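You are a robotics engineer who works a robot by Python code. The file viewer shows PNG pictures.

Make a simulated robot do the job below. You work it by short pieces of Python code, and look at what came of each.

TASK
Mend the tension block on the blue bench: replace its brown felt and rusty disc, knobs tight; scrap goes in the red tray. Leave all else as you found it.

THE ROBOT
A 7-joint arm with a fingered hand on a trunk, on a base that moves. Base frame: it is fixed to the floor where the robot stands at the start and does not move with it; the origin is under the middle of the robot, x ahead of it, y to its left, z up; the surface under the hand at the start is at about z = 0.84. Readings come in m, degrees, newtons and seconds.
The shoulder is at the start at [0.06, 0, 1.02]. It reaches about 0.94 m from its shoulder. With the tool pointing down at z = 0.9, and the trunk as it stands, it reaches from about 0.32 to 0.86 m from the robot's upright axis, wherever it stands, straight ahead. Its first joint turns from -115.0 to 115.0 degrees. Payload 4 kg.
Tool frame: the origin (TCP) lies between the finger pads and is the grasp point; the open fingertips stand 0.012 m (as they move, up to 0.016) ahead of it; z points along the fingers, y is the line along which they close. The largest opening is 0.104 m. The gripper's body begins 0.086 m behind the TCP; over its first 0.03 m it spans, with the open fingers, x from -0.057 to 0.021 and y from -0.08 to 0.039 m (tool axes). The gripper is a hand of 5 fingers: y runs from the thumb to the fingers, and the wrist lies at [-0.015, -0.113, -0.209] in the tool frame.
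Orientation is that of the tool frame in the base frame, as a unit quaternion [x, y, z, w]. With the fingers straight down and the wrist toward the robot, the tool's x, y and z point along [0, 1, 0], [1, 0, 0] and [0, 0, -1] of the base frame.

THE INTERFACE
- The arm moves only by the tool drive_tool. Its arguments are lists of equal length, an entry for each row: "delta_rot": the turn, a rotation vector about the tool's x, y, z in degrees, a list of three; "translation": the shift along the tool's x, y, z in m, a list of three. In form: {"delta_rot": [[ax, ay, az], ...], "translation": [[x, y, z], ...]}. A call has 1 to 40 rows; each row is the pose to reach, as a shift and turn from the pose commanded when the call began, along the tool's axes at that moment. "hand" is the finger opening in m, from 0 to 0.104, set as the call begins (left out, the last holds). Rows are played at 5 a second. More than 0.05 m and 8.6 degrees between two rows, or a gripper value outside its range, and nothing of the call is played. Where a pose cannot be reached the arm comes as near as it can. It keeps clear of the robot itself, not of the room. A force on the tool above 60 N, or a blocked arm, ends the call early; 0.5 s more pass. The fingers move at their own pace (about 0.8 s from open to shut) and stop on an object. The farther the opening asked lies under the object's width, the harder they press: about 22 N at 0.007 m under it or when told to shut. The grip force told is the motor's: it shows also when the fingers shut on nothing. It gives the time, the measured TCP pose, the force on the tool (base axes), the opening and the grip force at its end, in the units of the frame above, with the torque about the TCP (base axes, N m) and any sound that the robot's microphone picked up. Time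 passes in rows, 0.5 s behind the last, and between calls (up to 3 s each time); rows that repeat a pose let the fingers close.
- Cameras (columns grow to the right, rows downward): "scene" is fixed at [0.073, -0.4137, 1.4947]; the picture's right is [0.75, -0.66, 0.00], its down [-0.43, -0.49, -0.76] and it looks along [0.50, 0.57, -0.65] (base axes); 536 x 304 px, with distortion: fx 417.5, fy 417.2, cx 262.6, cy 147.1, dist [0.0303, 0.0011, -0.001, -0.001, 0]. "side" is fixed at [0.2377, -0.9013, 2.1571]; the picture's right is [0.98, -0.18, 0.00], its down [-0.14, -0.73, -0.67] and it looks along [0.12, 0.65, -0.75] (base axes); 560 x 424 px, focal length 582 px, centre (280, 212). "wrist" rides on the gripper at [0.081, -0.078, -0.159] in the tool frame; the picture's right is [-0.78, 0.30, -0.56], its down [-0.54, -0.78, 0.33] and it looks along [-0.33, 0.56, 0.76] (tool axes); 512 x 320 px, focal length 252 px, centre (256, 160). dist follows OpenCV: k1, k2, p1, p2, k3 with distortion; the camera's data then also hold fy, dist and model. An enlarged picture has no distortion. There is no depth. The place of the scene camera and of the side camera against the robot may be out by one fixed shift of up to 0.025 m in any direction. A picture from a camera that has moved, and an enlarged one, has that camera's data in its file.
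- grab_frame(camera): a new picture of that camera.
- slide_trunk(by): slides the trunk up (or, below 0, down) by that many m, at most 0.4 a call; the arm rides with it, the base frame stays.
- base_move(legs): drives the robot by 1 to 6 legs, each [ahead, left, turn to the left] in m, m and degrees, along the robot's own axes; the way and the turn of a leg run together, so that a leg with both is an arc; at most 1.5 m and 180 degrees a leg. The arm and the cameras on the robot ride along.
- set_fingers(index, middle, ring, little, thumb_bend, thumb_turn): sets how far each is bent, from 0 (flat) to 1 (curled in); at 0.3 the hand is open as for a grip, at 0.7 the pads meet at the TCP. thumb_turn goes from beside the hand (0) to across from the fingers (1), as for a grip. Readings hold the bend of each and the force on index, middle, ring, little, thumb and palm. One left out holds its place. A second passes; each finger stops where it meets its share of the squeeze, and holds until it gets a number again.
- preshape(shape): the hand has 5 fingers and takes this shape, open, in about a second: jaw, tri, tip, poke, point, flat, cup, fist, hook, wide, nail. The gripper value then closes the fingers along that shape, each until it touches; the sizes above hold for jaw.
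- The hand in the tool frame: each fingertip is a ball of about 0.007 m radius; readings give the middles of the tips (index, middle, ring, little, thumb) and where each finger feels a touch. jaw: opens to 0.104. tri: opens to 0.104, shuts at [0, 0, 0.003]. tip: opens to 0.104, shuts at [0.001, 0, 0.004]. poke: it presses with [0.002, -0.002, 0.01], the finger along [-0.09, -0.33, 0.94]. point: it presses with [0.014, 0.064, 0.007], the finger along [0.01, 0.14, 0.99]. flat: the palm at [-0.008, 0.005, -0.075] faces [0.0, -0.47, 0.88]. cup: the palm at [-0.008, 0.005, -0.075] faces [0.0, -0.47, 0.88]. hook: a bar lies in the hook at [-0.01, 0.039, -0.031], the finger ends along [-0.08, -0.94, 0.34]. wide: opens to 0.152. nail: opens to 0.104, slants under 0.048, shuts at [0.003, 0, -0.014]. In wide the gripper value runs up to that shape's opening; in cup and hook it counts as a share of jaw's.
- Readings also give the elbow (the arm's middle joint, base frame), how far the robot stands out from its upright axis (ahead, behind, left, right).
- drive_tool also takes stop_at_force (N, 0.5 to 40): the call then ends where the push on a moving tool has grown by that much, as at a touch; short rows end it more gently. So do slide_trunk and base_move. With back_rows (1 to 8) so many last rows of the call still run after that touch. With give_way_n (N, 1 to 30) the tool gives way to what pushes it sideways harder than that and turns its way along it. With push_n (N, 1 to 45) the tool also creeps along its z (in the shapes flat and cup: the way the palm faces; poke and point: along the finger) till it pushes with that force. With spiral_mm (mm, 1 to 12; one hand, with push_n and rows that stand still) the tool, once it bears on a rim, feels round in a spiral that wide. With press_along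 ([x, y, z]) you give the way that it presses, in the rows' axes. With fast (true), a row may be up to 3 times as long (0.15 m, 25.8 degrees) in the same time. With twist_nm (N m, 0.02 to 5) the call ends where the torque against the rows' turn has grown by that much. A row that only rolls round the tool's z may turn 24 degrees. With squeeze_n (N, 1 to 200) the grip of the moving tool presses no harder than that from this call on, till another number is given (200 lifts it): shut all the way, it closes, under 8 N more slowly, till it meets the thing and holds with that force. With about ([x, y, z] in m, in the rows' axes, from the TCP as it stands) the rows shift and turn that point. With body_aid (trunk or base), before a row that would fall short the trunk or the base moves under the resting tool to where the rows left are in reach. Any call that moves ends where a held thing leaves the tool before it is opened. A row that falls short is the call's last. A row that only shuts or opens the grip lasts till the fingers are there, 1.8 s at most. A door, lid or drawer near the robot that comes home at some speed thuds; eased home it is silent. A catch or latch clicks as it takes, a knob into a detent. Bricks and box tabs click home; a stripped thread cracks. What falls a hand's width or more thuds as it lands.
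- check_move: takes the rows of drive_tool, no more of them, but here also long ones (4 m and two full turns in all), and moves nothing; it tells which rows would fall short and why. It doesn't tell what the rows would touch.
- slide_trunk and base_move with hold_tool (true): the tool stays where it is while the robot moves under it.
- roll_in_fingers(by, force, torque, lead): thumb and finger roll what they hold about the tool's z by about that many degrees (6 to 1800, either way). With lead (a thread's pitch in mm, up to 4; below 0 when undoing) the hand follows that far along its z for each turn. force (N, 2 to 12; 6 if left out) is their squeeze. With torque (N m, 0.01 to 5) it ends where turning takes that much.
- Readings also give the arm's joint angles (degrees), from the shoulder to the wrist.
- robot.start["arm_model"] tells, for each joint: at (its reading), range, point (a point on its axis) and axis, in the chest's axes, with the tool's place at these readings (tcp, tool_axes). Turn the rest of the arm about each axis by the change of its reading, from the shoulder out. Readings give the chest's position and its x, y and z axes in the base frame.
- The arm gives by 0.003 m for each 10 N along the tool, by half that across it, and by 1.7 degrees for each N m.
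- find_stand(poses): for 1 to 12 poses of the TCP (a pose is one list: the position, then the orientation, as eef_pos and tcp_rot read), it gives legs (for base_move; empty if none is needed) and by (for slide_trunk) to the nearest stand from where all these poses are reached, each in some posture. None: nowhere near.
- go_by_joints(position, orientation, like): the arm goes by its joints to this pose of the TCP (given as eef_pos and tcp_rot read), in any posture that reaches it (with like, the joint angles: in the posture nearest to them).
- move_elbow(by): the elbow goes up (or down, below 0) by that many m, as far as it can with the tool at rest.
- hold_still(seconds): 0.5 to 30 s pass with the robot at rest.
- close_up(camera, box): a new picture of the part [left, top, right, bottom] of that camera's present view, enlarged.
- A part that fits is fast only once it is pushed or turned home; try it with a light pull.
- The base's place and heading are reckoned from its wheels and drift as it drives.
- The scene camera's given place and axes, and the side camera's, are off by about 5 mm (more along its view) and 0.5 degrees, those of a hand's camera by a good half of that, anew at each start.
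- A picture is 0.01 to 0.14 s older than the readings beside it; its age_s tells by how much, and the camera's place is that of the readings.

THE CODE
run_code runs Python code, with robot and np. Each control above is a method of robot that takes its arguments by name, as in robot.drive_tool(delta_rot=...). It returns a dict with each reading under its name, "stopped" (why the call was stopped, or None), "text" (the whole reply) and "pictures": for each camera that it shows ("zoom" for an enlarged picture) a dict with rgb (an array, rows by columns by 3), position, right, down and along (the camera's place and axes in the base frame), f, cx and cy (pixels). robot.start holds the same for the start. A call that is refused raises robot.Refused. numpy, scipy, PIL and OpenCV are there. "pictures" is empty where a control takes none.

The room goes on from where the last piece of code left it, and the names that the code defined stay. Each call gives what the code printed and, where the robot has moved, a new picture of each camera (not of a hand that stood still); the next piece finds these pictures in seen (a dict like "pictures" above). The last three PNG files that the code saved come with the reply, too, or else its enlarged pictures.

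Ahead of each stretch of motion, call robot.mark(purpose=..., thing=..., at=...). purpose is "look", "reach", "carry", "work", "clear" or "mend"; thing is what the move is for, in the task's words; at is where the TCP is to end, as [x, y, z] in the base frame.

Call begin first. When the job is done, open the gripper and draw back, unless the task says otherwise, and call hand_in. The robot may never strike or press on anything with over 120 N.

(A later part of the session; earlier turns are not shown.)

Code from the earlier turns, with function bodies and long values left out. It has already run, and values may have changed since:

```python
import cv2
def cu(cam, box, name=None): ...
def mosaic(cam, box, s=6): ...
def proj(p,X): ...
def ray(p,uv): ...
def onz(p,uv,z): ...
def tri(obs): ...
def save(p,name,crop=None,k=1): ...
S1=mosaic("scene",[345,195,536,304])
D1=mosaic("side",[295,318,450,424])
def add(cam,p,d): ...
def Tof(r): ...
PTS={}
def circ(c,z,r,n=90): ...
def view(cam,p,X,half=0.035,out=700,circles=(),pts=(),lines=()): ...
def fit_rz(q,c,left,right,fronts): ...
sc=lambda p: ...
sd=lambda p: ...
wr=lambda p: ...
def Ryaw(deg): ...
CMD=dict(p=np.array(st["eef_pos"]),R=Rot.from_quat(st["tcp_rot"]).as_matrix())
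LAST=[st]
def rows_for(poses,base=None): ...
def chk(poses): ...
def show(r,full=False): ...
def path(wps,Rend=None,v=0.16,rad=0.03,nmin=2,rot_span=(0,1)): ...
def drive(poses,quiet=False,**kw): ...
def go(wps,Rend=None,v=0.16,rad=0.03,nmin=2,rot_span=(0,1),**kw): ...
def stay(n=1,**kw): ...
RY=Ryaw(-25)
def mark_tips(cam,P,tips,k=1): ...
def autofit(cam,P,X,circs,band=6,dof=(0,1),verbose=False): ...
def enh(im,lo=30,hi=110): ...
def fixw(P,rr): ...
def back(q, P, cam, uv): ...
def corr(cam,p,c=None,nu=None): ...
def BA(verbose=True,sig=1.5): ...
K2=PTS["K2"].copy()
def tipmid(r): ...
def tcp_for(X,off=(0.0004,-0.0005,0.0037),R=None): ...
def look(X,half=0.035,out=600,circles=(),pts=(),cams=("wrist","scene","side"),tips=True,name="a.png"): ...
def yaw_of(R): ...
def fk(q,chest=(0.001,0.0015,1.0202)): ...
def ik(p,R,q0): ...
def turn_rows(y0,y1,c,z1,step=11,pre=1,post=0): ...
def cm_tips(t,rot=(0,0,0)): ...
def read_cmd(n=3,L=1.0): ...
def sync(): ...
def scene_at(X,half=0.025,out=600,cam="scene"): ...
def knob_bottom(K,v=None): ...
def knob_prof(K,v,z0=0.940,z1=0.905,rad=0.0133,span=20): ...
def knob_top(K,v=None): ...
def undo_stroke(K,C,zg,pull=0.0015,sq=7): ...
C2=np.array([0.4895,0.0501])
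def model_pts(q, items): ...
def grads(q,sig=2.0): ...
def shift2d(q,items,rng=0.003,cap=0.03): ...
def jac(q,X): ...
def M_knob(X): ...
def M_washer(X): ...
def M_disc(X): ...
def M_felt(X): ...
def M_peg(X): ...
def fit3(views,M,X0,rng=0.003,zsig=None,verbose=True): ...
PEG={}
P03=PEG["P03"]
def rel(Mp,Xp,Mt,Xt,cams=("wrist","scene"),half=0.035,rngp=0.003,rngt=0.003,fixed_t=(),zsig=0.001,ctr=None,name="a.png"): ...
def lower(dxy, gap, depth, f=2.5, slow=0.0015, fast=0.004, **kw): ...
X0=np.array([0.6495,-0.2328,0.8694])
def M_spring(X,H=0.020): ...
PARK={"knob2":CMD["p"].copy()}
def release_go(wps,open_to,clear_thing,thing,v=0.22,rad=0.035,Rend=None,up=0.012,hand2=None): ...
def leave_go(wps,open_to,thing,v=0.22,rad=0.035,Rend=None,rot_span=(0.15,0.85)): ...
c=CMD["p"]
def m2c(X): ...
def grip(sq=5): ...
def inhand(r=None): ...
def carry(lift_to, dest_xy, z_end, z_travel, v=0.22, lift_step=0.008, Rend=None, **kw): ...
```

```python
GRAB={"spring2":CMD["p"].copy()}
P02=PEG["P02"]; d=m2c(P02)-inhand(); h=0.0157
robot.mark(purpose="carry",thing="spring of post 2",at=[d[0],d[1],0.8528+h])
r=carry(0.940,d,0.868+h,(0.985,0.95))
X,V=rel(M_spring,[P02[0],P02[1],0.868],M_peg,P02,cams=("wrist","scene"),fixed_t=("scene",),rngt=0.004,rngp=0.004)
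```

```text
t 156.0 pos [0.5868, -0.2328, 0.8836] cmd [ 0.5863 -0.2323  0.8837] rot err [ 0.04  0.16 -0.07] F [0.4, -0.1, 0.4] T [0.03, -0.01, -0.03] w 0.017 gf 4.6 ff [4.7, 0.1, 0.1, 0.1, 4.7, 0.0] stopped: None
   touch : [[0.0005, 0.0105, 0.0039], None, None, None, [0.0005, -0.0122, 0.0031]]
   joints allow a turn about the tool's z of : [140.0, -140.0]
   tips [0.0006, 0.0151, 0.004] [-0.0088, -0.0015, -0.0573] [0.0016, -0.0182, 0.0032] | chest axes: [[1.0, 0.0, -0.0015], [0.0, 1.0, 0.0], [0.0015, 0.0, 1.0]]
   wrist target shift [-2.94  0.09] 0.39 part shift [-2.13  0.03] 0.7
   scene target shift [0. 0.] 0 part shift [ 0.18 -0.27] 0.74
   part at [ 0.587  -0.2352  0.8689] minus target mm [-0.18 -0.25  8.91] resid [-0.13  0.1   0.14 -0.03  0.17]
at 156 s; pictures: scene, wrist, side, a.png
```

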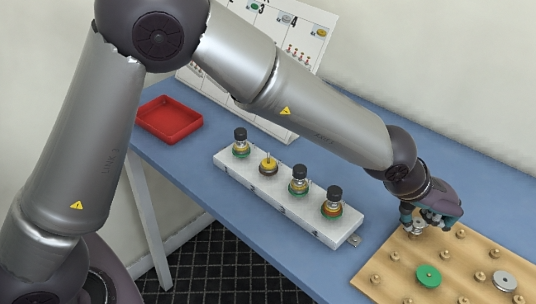

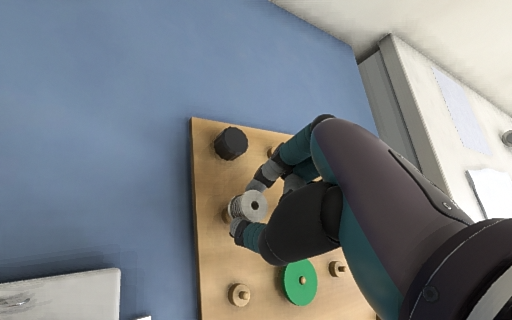

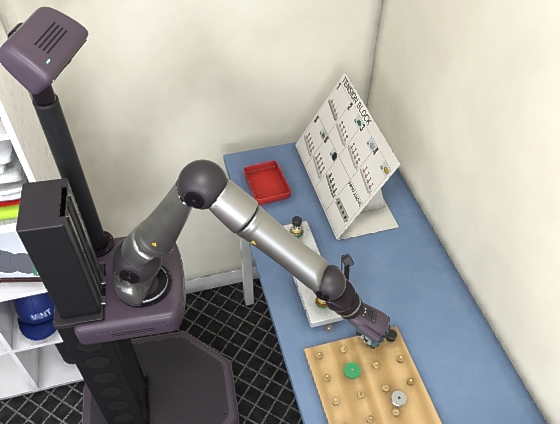

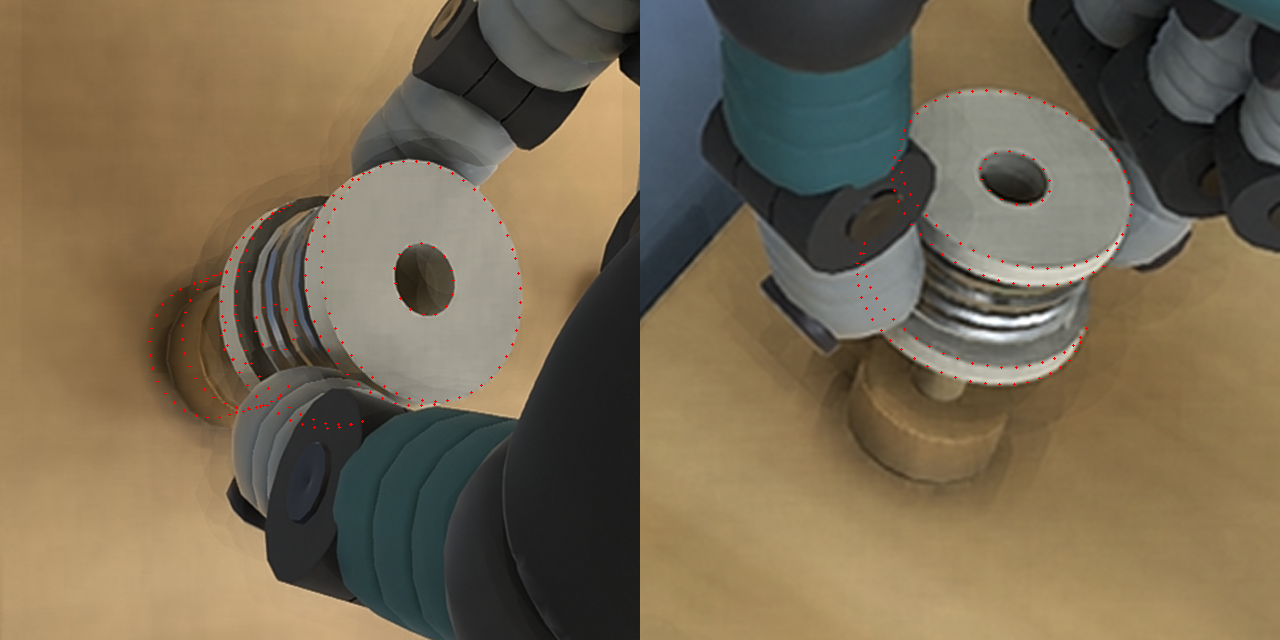

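```python
def locate(Mp,Xp,marks,cams=("wrist","scene"),half=0.033,rngp=0.003,rngm=0.004,zsig=0.001,name="a.png",Xt=None):
    Xp=np.asarray(Xp,float); A=[];b=[]; small=[]
    for M,Xm,hf in marks:
        q=look(np.array(Xm)+[0,0,0.0],hf,320,cams=("wrist",),tips=False,name=None)["wrist"]
        s,val,ppm=shift2d(q,M(Xm),rngm); A.append(jac(q,Xm)/ppm); b.append(s/ppm); small.append(q["rgb"])
        print("   mark",np.round(Xm,4),(s/ppm*1000).round(2),round(val,2))
    A=np.vstack(A+[np.eye(3)*0.0002/0.002]); b=np.r_[np.concatenate(b),0,0,0]
    dw=np.linalg.lstsq(A,b,rcond=None)[0]; print("   world minus map, as the wrist sees it, mm",(dw*1000).round(2),"resid",((A@dw-b)[:-3]*1000).round(2))
    V=look(Xp+[0,0,0.003],half,640,cams=cams,tips=False,name=None)
    V["wrist"]["position"]=V["wrist"]["position"]-dw
    X=fit3([V[c] for c in cams],Mp,Xp,rngp,zsig=zsig)
    if Xt is not None:
        print("   minus target mm",((X-Xt)*1000).round(2))
        for c in cams:
            u=proj(V[c],Xt); cv2.drawMarker(V[c]["rgb"],(int(round(u[0])),int(round(u[1]))),(0,255,255),cv2.MARKER_CROSS,10,1)
    while len(small)%2: small.append(np.zeros((320,320,3),np.uint8))
    if name: save(np.hstack([V[c]["rgb"] for c in cams]+[np.vstack(small[i:i+2]) for i in range(0,len(small),2)]),name)
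    return X,V
vs=[view("scene",S1,PTS["P11"],0.03,400),view("side",D1,PTS["P11"],0.03,400)]
FELT=fit3(vs,M_felt,np.array([PTS["P11"][0],PTS["P11"][1],0.8528]),0.002,zsig=0.0002)
vs=[view("scene",S1,PTS["disc"],0.03,400),view("side",D1,PTS["disc"],0.03,400)]
NDISC=fit3(vs,M_disc,PTS["disc"]-[0,0,0.009],0.002,zsig=0.0003)
X,V=locate(M_spring,[P02[0],P02[1],0.868],[(M_peg,PEG["P01"],0.022),(M_felt,FELT,0.033)],Xt=P02)
```

```text
fit [ 0.5298 -0.3001  0.8529] scores [0.97, 0.97] resid mm [-0.2  -0.05  0.12  0.2   0.1 ]
   fit [ 0.6193 -0.3856  0.845 ] scores [0.95, 0.99] resid mm [-0.04 -0.27 -0.1   0.26 -0.01]
   mark [ 0.5247 -0.2399  0.86  ] [-0.18  2.16] 0.71
   mark [ 0.5298 -0.3001  0.8529] [0.18 2.1 ] 0.78
   world minus map, as the wrist sees it, mm [-1.82  0.61  0.56] resid [ 0.04  0.01 -0.04 -0.02]
   fit [ 0.5892 -0.2342  0.8659] scores [0.74, 0.75] resid mm [ 0.19 -0.1  -0.17 -0.01 -0.42]
   minus target mm [2.05 0.75 5.96]
at 156 s; pictures: a.png
```

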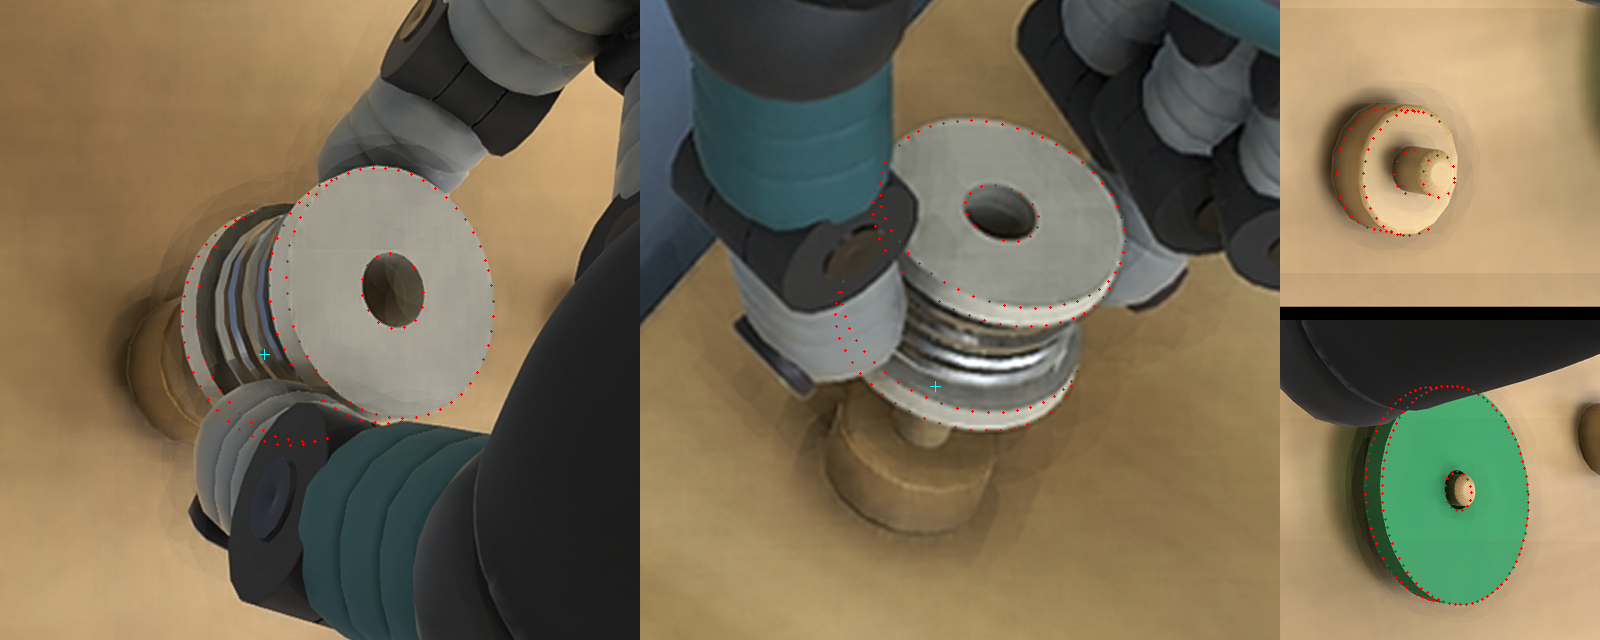

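```python
q=look(P02-[0,0,0.008],0.016,700,cams=("wrist",),tips=False,name=None)["wrist"]
def M_boss(X): x,y,z=X; return [(x,y,z-0.0072,0.0078,"front"),(x,y,z-0.0152,0.0078,"front")]
q["rgb"]=enh(q["rgb"],20,170); q2=dict(q); q2["position"]=q["position"]-np.array([-1.82,0.61,0.56])/1000; q2["rgb"]=q["rgb"].copy()
P,N=model_pts(q2,M_boss(P02))
for u in P: cv2.circle(q2["rgb"],(int(u[0]),int(u[1])),1,(255,0,0),-1)
save(np.hstack([q["rgb"],q2["rgb"]]),"a.png")
vs=[scene_at(P03,0.03,400),scene_at(P03,0.03,400,"side")]
KN=fit3(vs,M_knob,np.array([P03[0],P03[1],0.8528]),0.002,zsig=0.0002); save(np.hstack([v["rgb"] for v in vs]),"c.png")
X,V=locate(M_spring,[P02[0],P02[1],0.868],[(M_peg,PEG["P01"],0.022),(M_felt,FELT,0.033),(M_knob,KN,0.035)],Xt=P02,name="b.png")
```

```text
fit [ 0.6483 -0.2296  0.8521] scores [0.14, 0.64] resid mm [ 0.86 -1.18 -1.08  0.3  -0.69]
   mark [ 0.5247 -0.2399  0.86  ] [-0.18  2.16] 0.71
   mark [ 0.5298 -0.3001  0.8529] [0.18 2.1 ] 0.78
   mark [ 0.6483 -0.2296  0.8521] [-0.96 -0.57] 0.85
   world minus map, as the wrist sees it, mm [-1.4   2.74  3.29] resid [-0.32  0.03  0.22 -0.19  0.11  0.16]
   fit [ 0.5883 -0.2343  0.8666] scores [0.74, 0.75] resid mm [ 0.34 -0.3  -0.4   0.12 -0.28]
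   minus target mm [1.16 0.65 6.64]
at 156 s; pictures: a.png, c.png, b.png
```

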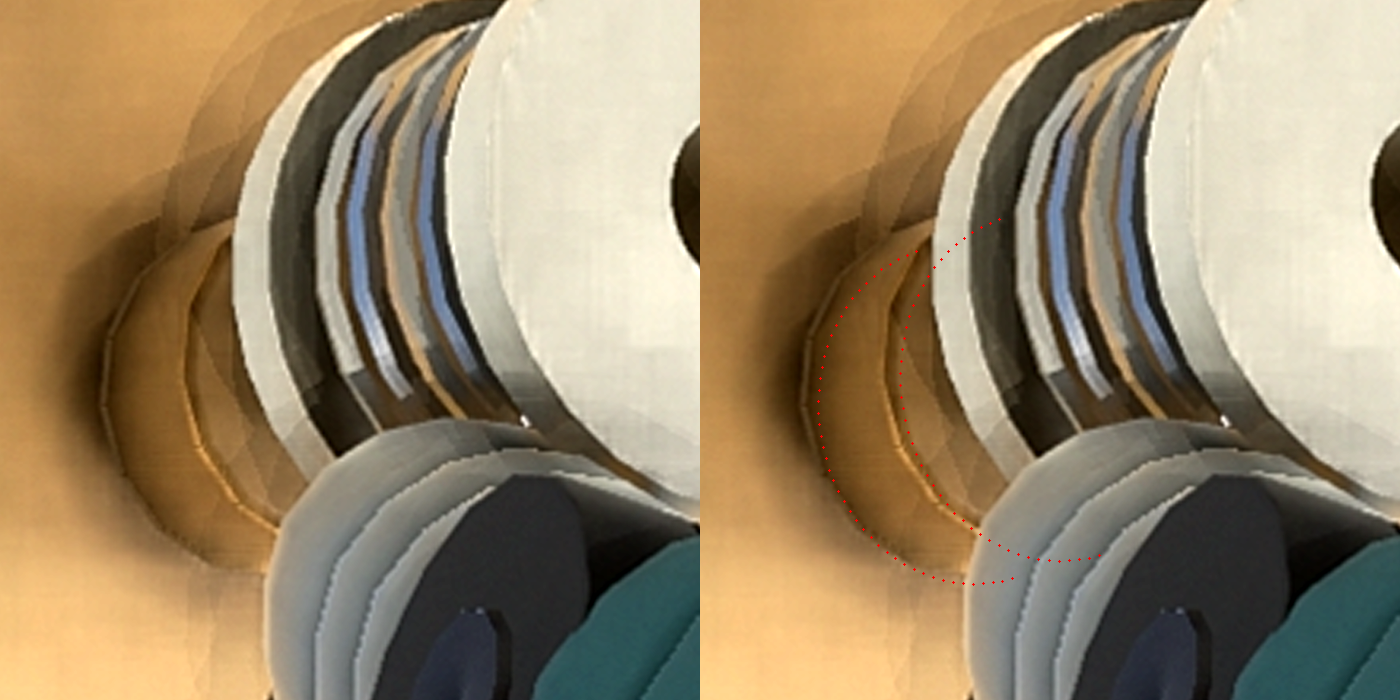

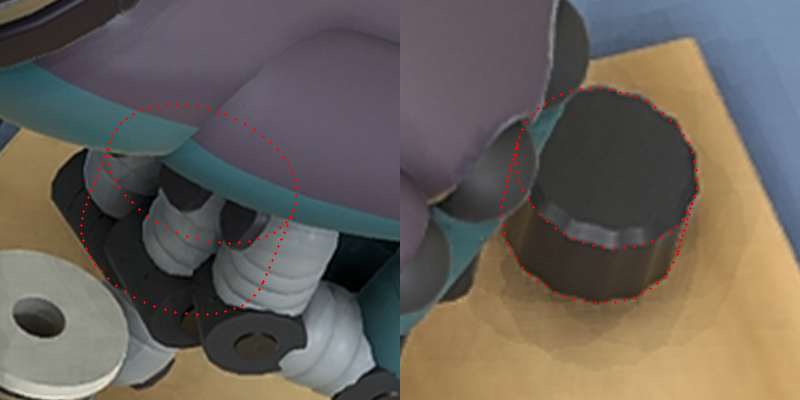

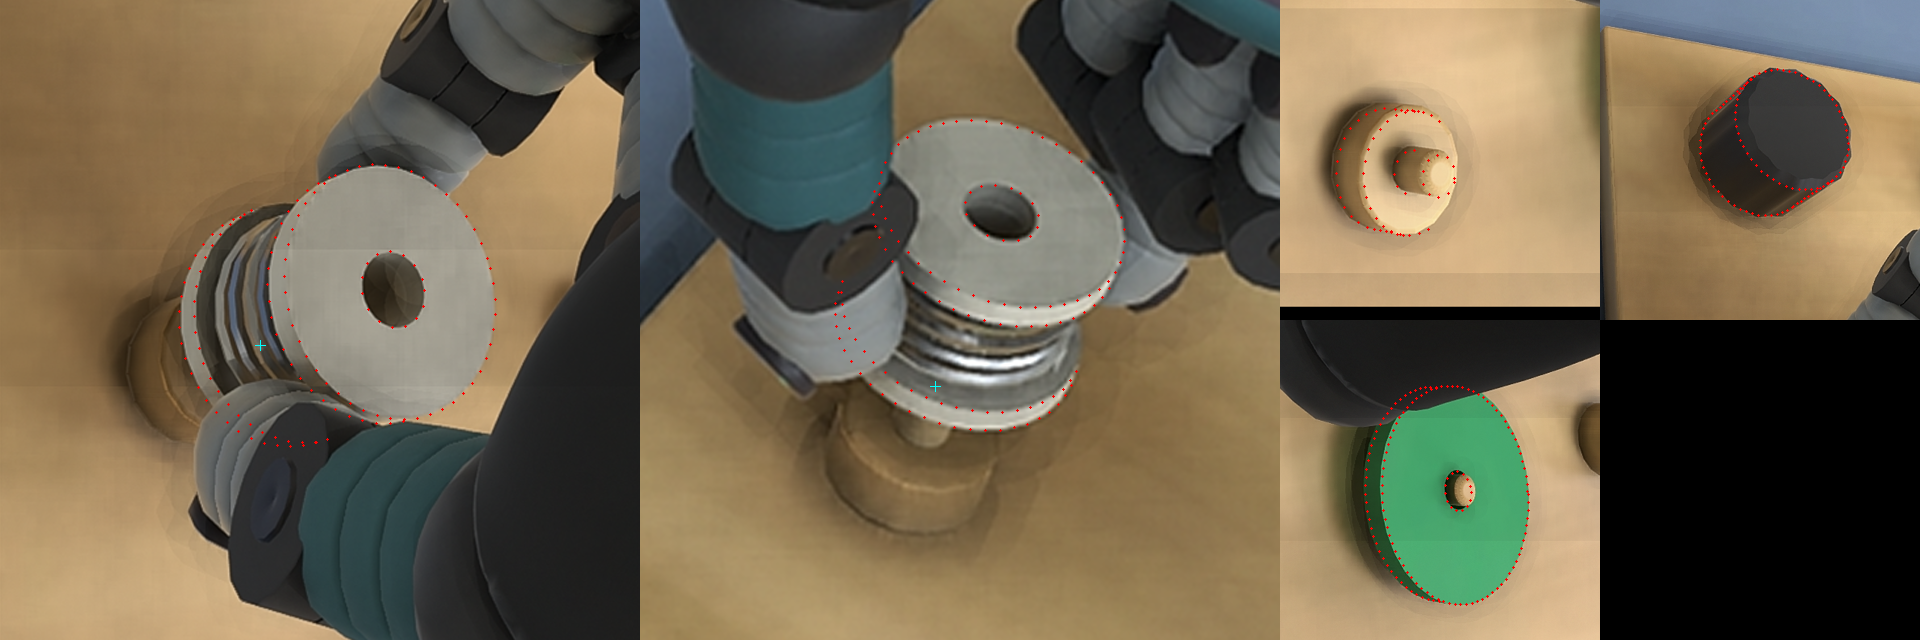

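```python
W5=fixw(mosaic("wrist",[10,105,370,320],4),LAST[0]); R5=LAST[0]
r=lower((-0.0012,-0.0007),0.0067,0.0069)
V=look([P02[0],P02[1],0.86],half=0.032,out=640,circles=[(P02,0.8728,0.012)],cams=("wrist","scene"),tips=False)
save(W5,"b.png")
```

```text
t 158.1 pos [0.586, -0.2344, 0.8701] cmd [ 0.5851 -0.233   0.8701] rot err [-0.06  0.1  -0.07] F [0.4, -0.6, 0.3] T [0.02, -0.02, -0.02] w 0.017 gf 5.0 ff [5.3, 0.0, 0.1, 0.1, 4.7, 0.0] stopped: None
   touch : [[0.0017, 0.0114, 0.0045], None, None, None, [-0.0001, -0.0111, 0.0038]]
   joints allow a turn about the tool's z of : [150.0, -150.0]
   tips [0.0006, 0.0151, 0.004] [-0.0088, -0.0015, -0.0573] [0.0003, -0.0161, 0.0025] | chest axes: [[1.0, 0.0, -0.0016], [0.0, 1.0, 0.0001], [0.0016, -0.0001, 1.0]]
at 158 s; pictures: scene, wrist, side, a.png, b.png
```

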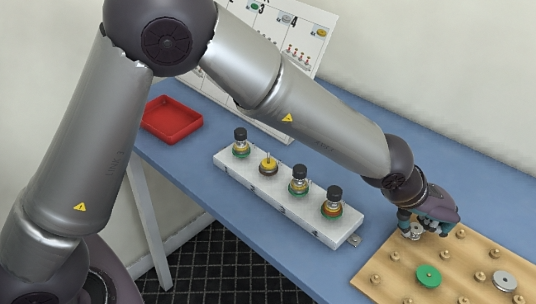

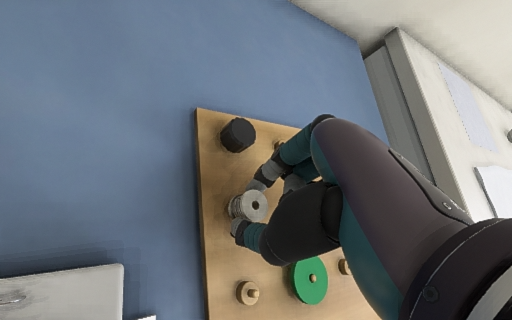

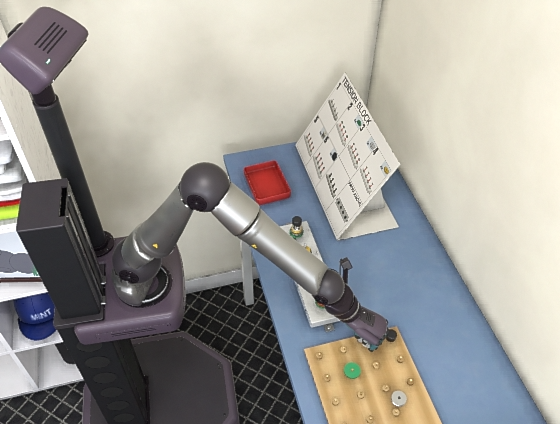

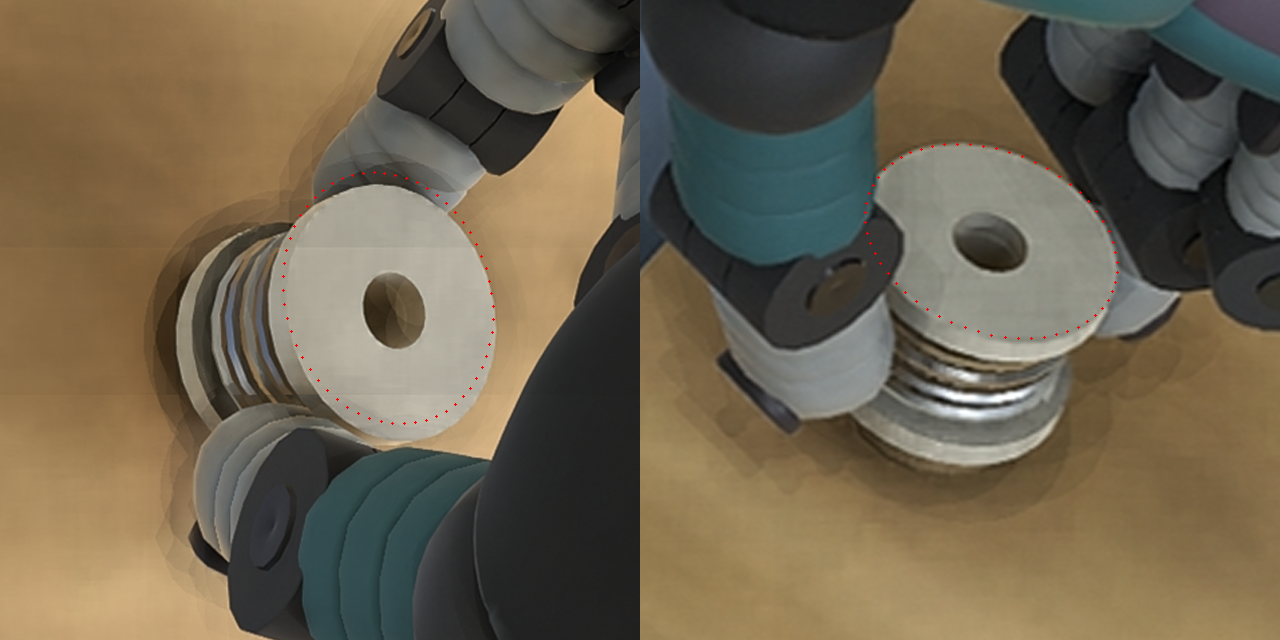

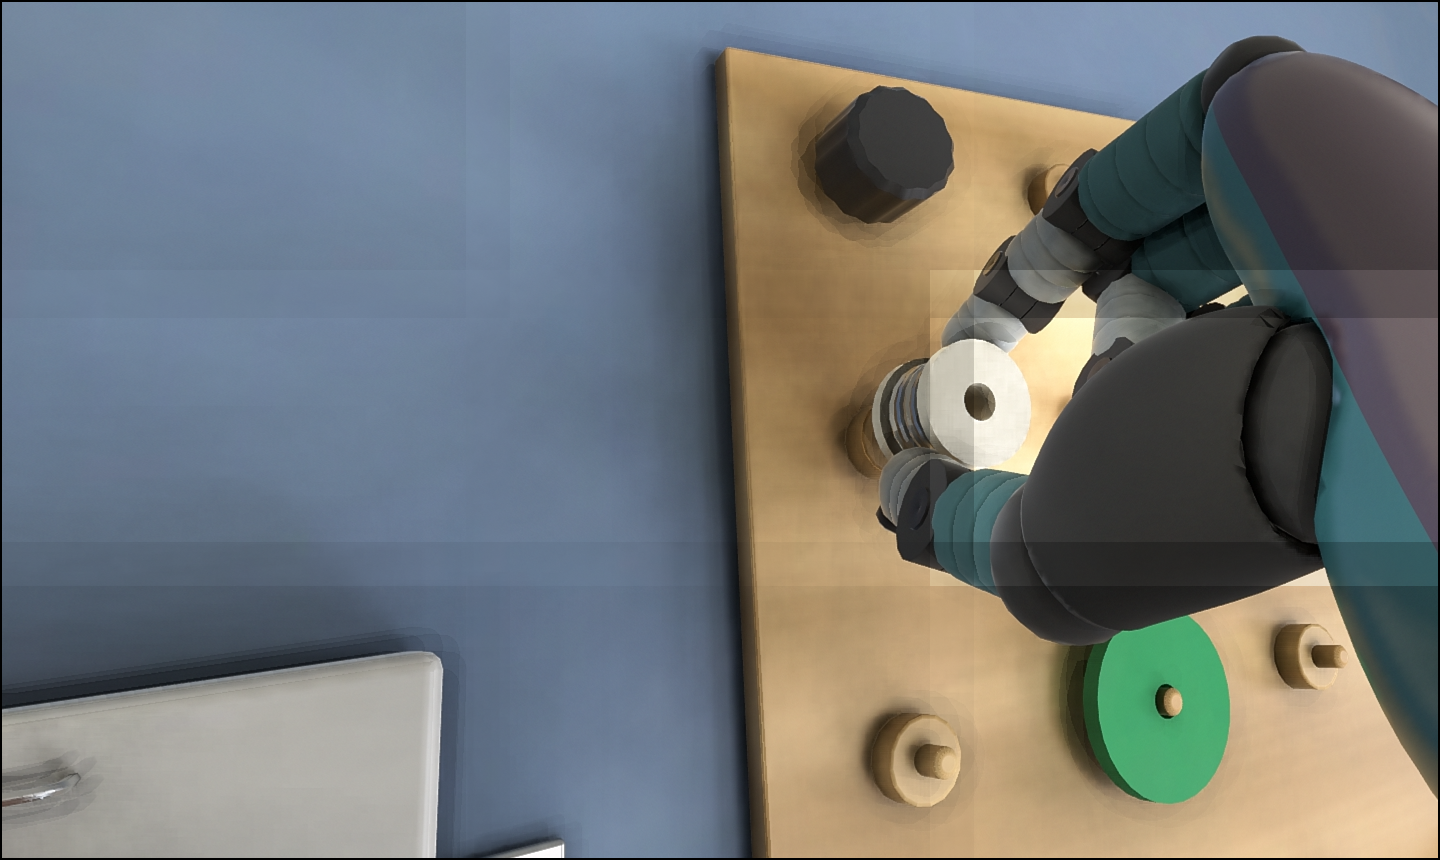

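```python
PARK["spring2"]=CMD["p"].copy()
def m2c(X):
    u=np.clip((0.05-X[1])/0.28,0,1.4); return np.array([X[0]-0.0019*u,X[1]+0.0028*u])
c=CMD["p"]
robot.mark(purpose="reach",thing="yellow washer of post 2",at=[C2[0],C2[1],0.898])
r=drive([(c.copy(),CMD["R"])]+path([[c[0],c[1],0.955],[C2[0],C2[1],0.99],[C2[0],C2[1],0.958]],None,0.22,0.035),hand=0.040)
r=robot.preshape(shape="tri"); show(r); print(r["fingertips"])
```

```text
t 162.5 pos [0.4893, 0.0503, 0.9586] cmd [0.4895 0.0501 0.958 ] rot err [-0.22  0.13 -0.07] F [-0.1, -0.3, 0.2] T [-0.02, 0.01, -0.01] w 0.0397 gf 0.1 ff [0.0, 0.1, 0.1, 0.0, 0.0, 0.0] stopped: None
   joints allow a turn about the tool's z of : [170.0, -10.0]
   tips [0.0005, 0.0261, 0.0036] [-0.0084, -0.0037, -0.0478] [0.0003, -0.0285, 0.0033] | chest axes: [[1.0, 0.0, -0.0009], [0.0, 1.0, -0.0008], [0.0009, 0.0008, 1.0]]
t 163.4 pos [0.4891, 0.0519, 0.9575] cmd [0.4895 0.0501 0.958 ] rot err [-0.22  0.13 -0.07] F [-0.1, 0.9, 0.1] T [0.01, 0.02, 0.0] w 0.0919 gf 0.1 ff [0.1, 0.0, 0.1, 0.1, 0.1, 0.0] stopped: None
   tips [0.008, 0.059, 0.0027] [-0.0096, 0.0511, 0.0043] [0.0, -0.0581, 0.0021] | chest axes: [[1.0, 0.0, -0.0009], [0.0, 1.0, -0.0009], [0.0009, 0.0009, 1.0]]
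[[0.008, 0.059, 0.0027], [-0.0096, 0.0511, 0.0043], [-0.0253, -0.0068, -0.0547], [-0.0355, -0.0083, -0.0616], [0.0, -0.0581, 0.0021]]
at 163 s; pictures: scene, wrist, side
```

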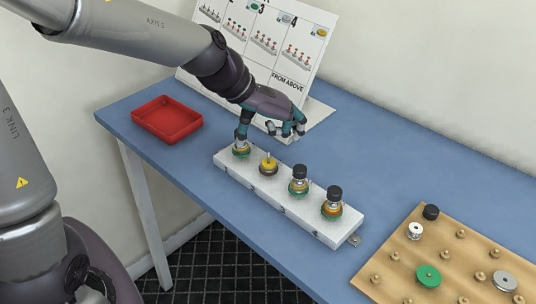

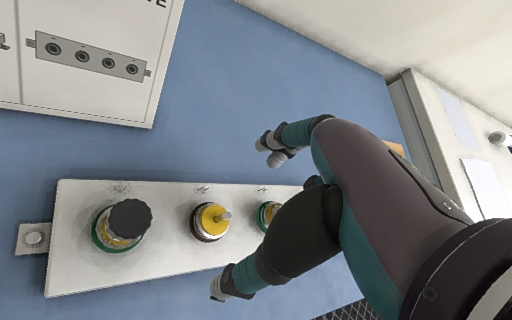

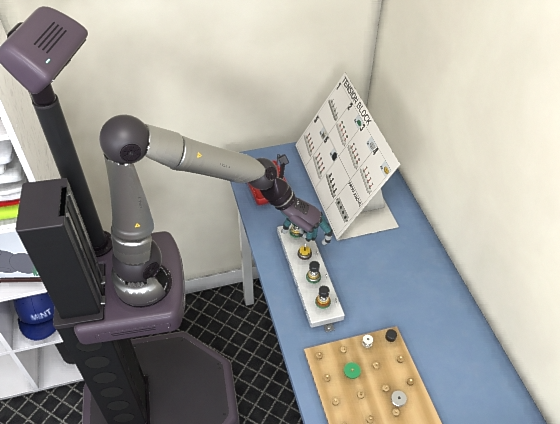

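```python
def M_post(X,z0=0.905):
    x,y,z=X; return [(x,y,z,0.0019,"full"),(x,y,z-0.002,0.0029,("sil",z0))]
def M_stack(X):  # washer on disc on felt, by the felt's underside
    x,y,z=X; return [(x,y,z,0.020,"front"),(x,y,z+0.005,0.020,"front"),(x,y,z+0.014,0.0172,"wide"),(x,y,z+0.014,0.0145,"front"),(x,y,z+0.019,0.0145,"full")]
V=look([K2[0],K2[1],0.895],half=0.034,out=640,tips=False,name=None)
XW=fit3([V[c] for c in("wrist","scene","side")],M_washer,np.array([K2[0],K2[1],0.8875]),0.003)
XP=fit3([V[c] for c in("wrist","scene","side")],M_post,np.array([K2[0],K2[1],0.9205]),0.003)
save(np.hstack([V[c]["rgb"] for c in V]),"a.png")
```

```text
fit [0.489  0.0512 0.8879] scores [0.9, 0.88, 0.84] resid mm [ 0.05 -0.16 -0.25 -0.18 -0.02  0.28]
   fit [0.4889 0.0502 0.9188] scores [0.75, 0.7, 0.57] resid mm [ 0.13  0.12  0.33  1.04  0.18 -1.16]
at 164 s; pictures: a.png
```

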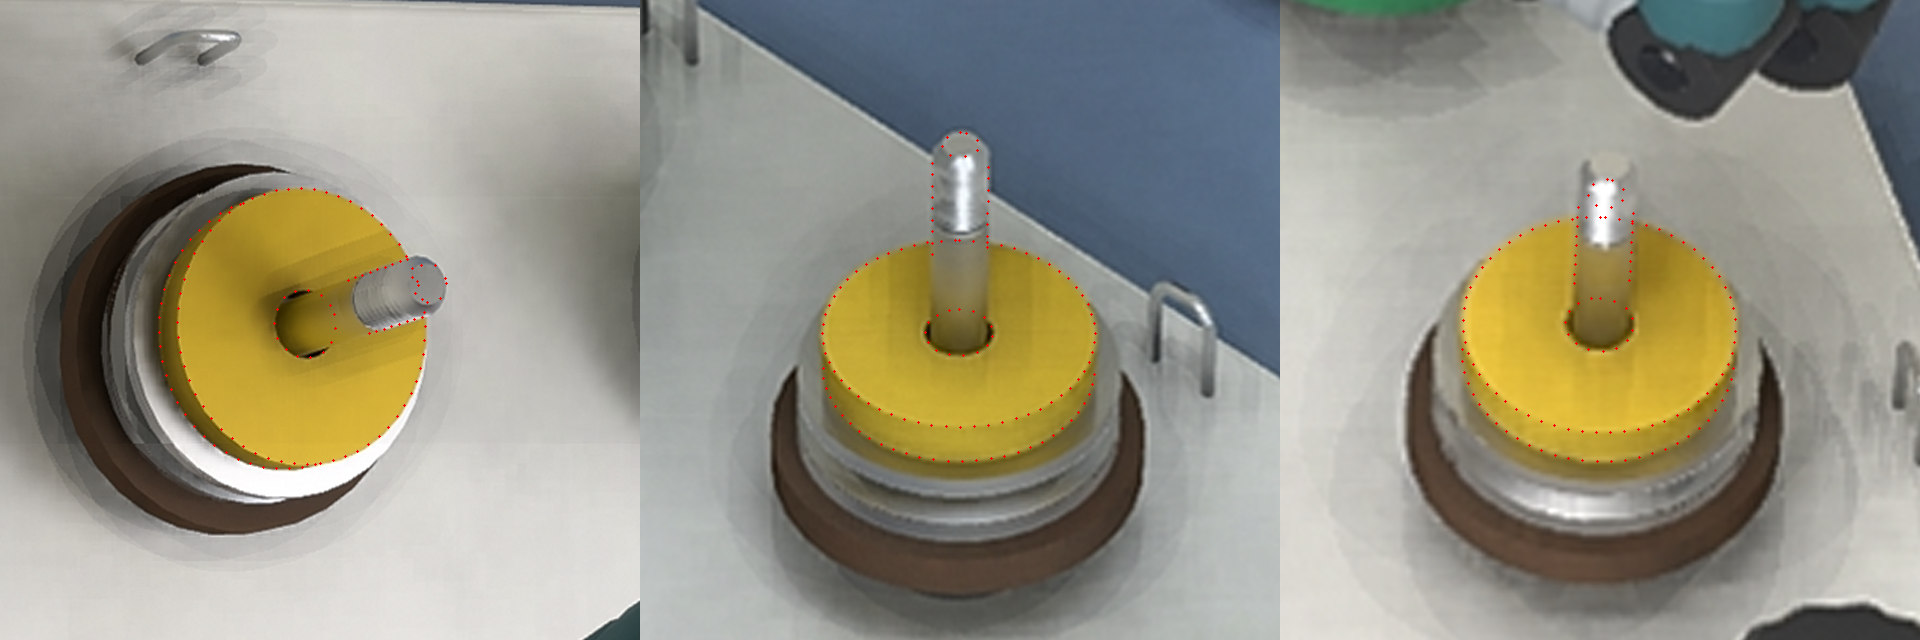

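```python
r=go([[C2[0],C2[1]+0.0002,0.8976]],v=0.07,hand=0.038); print(r["fingertips"])
V=look([K2[0],K2[1],0.893],half=0.034,out=640,circles=[(XW,0.8929,0.0145)])
```

```text
t 166.4 pos [0.4891, 0.0517, 0.8972] cmd [0.4895 0.0503 0.8976] rot err [-0.22  0.13 -0.07] F [0.0, 0.0, 0.7] T [0.03, 0.01, 0.02] w 0.0392 gf 0.0 ff [0.0, 0.0, 0.0, 0.0, 0.0, 0.0] stopped: None
   joints allow a turn about the tool's z of : [180.0, -20.0]
   tips [0.0081, 0.0264, 0.0039] [-0.009, 0.0269, 0.0041] [-0.0006, -0.0271, 0.0025] | chest axes: [[1.0, 0.0, -0.001], [0.0, 1.0, -0.0009], [0.001, 0.0009, 1.0]]
[[0.0081, 0.0264, 0.0039], [-0.009, 0.0269, 0.0041], [-0.0253, -0.0068, -0.0547], [-0.0373, -0.0082, -0.0621], [-0.0006, -0.0271, 0.0025]]
at 166 s; pictures: scene, wrist, side, a.png
```

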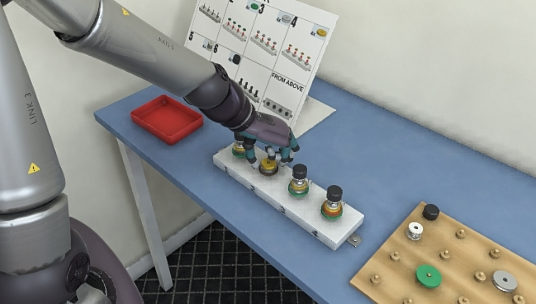

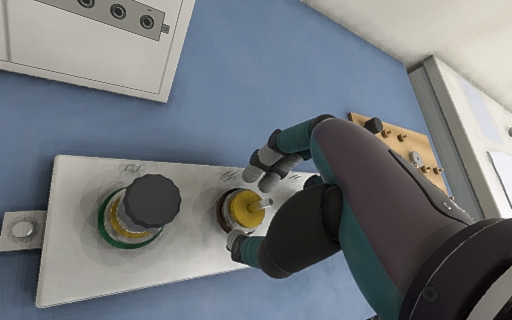

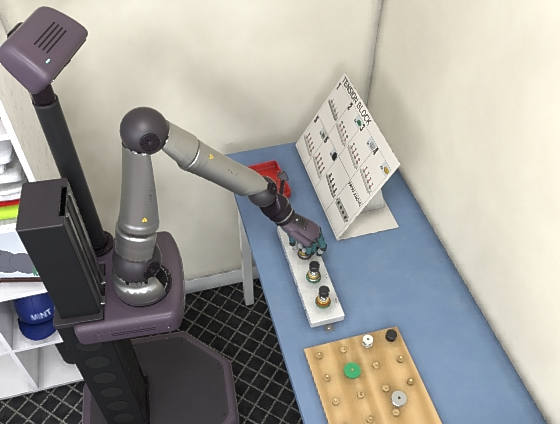

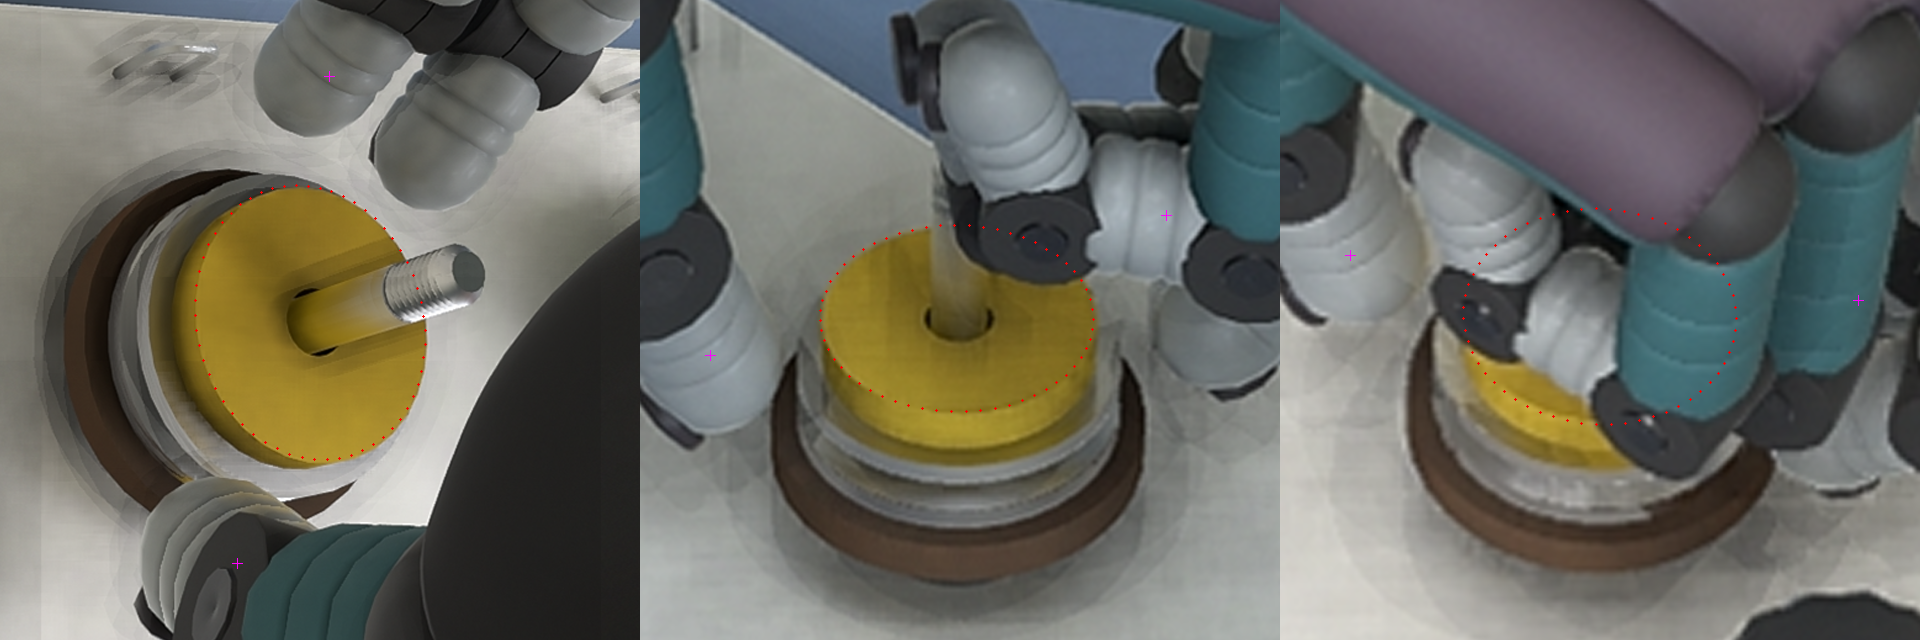

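```python
r=grip(4); print(r["fingertips"])
V=look([K2[0],K2[1],0.893],half=0.034,out=640,circles=[(XW,0.8929,0.0145)])
```

```text
t 167.7 pos [0.4892, 0.0517, 0.8975] cmd [0.4895 0.0503 0.8976] rot err [-0.22  0.13 -0.07] F [-0.8, 0.7, 1.9] T [0.02, -0.02, -0.01] w 0.0262 gf 2.7 ff [0.7, 1.2, 0.0, 0.1, 2.3, 0.1] stopped: None
   mean force : [0.18, -0.02, 0.53]
   touch : [[0.0064, 0.0126, 0.0071], [-0.0078, 0.0149, 0.0074], None, None, [-0.0008, -0.0174, 0.0071]]
   joints allow a turn about the tool's z of : [180.0, -20.0]
   tips [0.009, 0.0176, 0.0034] [-0.0086, 0.019, 0.0034] [0.0, -0.0214, 0.0023] | chest axes: [[1.0, 0.0, -0.0009], [0.0, 1.0, -0.001], [0.0009, 0.001, 1.0]]
[[0.009, 0.0176, 0.0034], [-0.0086, 0.019, 0.0034], [-0.0252, -0.0071, -0.0564], [-0.0356, -0.0083, -0.0635], [0.0, -0.0214, 0.0023]]
at 168 s; pictures: scene, wrist, side, a.png
```

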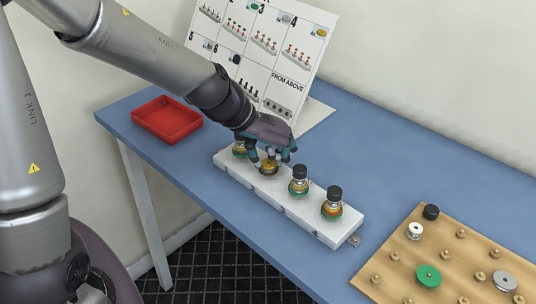

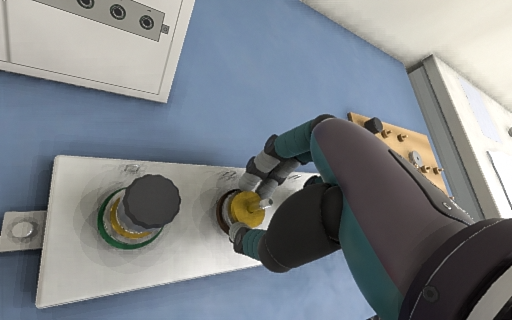

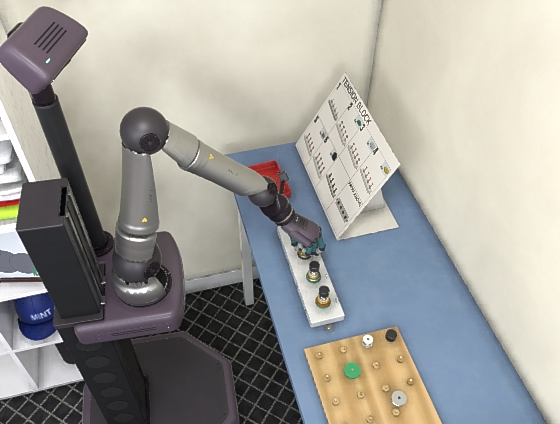

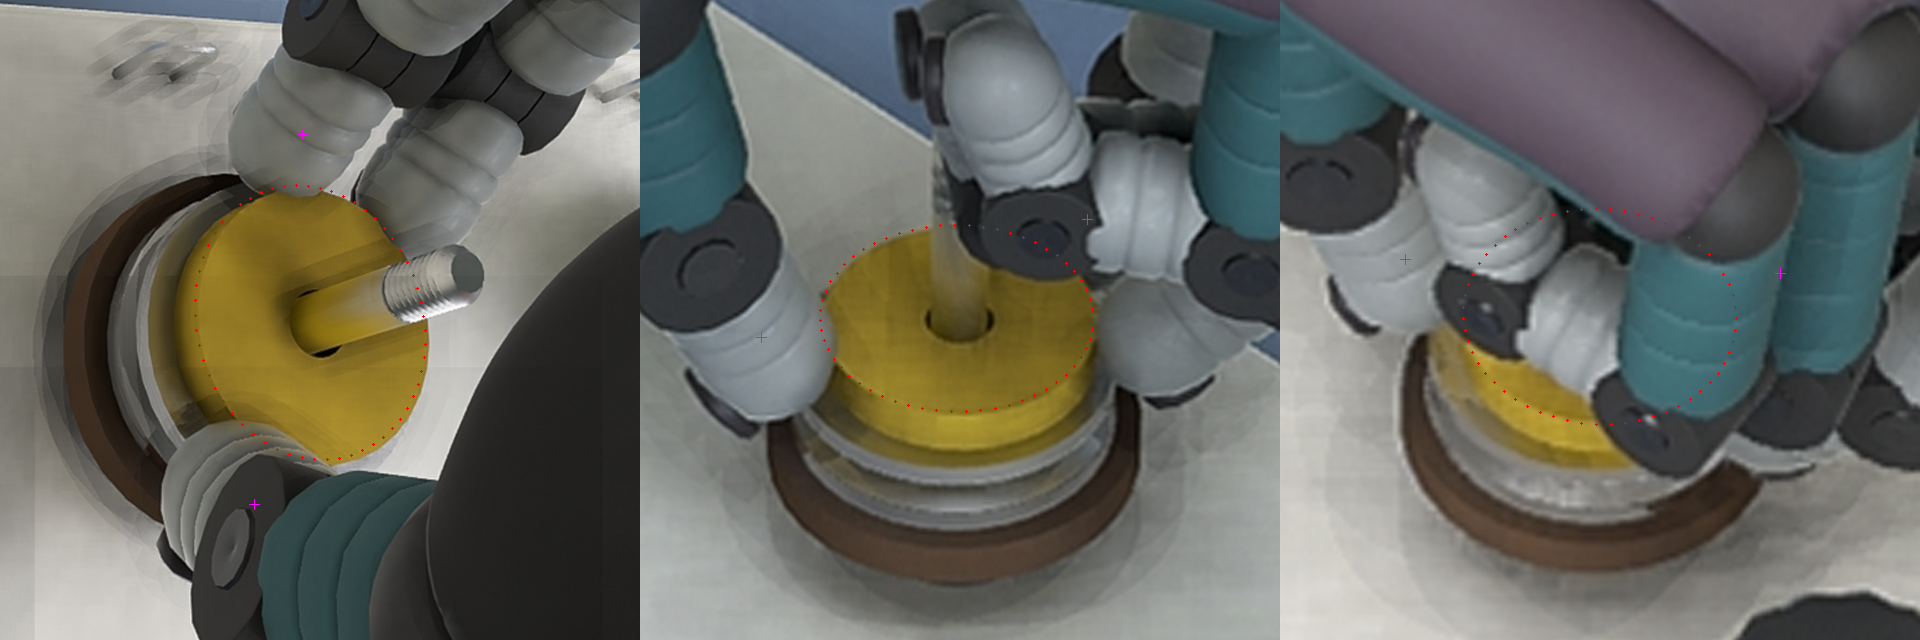

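```python
robot.mark(purpose="reach",thing="disc of post 2 with its washer",at=[C2[0],C2[1],0.8905])
c=CMD["p"].copy()
r=drive([(c,RY),(c-[0,0,0.003],RY),(np.array([c[0]-0.0003,c[1]+0.0001,0.8905]),RY)],hand=0.042)
r=grip(6); print(r["fingertips"])
V=look([K2[0],K2[1],0.888],half=0.034,out=640,circles=[(XW,0.8929,0.0145)])
```

```text
t 169.6 pos [0.4885, 0.0498, 0.8913] cmd [0.4892 0.0504 0.8905] rot err [-0.22  0.13 -0.07] F [-0.3, -0.7, -0.2] T [0.0, -0.03, 0.01] w 0.0425 gf 0.1 ff [0.0, 0.0, 0.1, 0.0, 0.0, 0.1] stopped: None
   joints allow a turn about the tool's z of : [180.0, -20.0]
   tips [0.0087, 0.028, 0.0045] [-0.0082, 0.0285, 0.0044] [-0.0002, -0.028, 0.0028] | chest axes: [[1.0, 0.0, -0.001], [0.0, 1.0, -0.001], [0.001, 0.001, 1.0]]
t 170.8 pos [0.4885, 0.05, 0.8912] cmd [0.4892 0.0504 0.8905] rot err [-0.22  0.13 -0.07] F [0.2, 0.2, 0.6] T [0.0, -0.01, 0.0] w 0.0287 gf 3.5 ff [1.0, 1.4, 0.1, 0.0, 2.3, 0.0] stopped: None
   mean force : [0.16, 0.11, 0.62]
   touch : [[0.0056, 0.0153, 0.0053], [-0.0076, 0.0159, 0.0047], None, None, [-0.0015, -0.0168, 0.0028]]
   joints allow a turn about the tool's z of : [180.0, -20.0]
   tips [0.0072, 0.0198, 0.0037] [-0.0097, 0.0213, 0.0039] [0.0, -0.0228, 0.0031] | chest axes: [[1.0, 0.0, -0.001], [0.0, 1.0, -0.001], [0.001, 0.001, 1.0]]
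[[0.0072, 0.0198, 0.0037], [-0.0097, 0.0213, 0.0039], [-0.0249, -0.0067, -0.0563], [-0.0361, -0.0081, -0.0627], [0.0, -0.0228, 0.0031]]
at 171 s; pictures: scene, wrist, side, a.png
```

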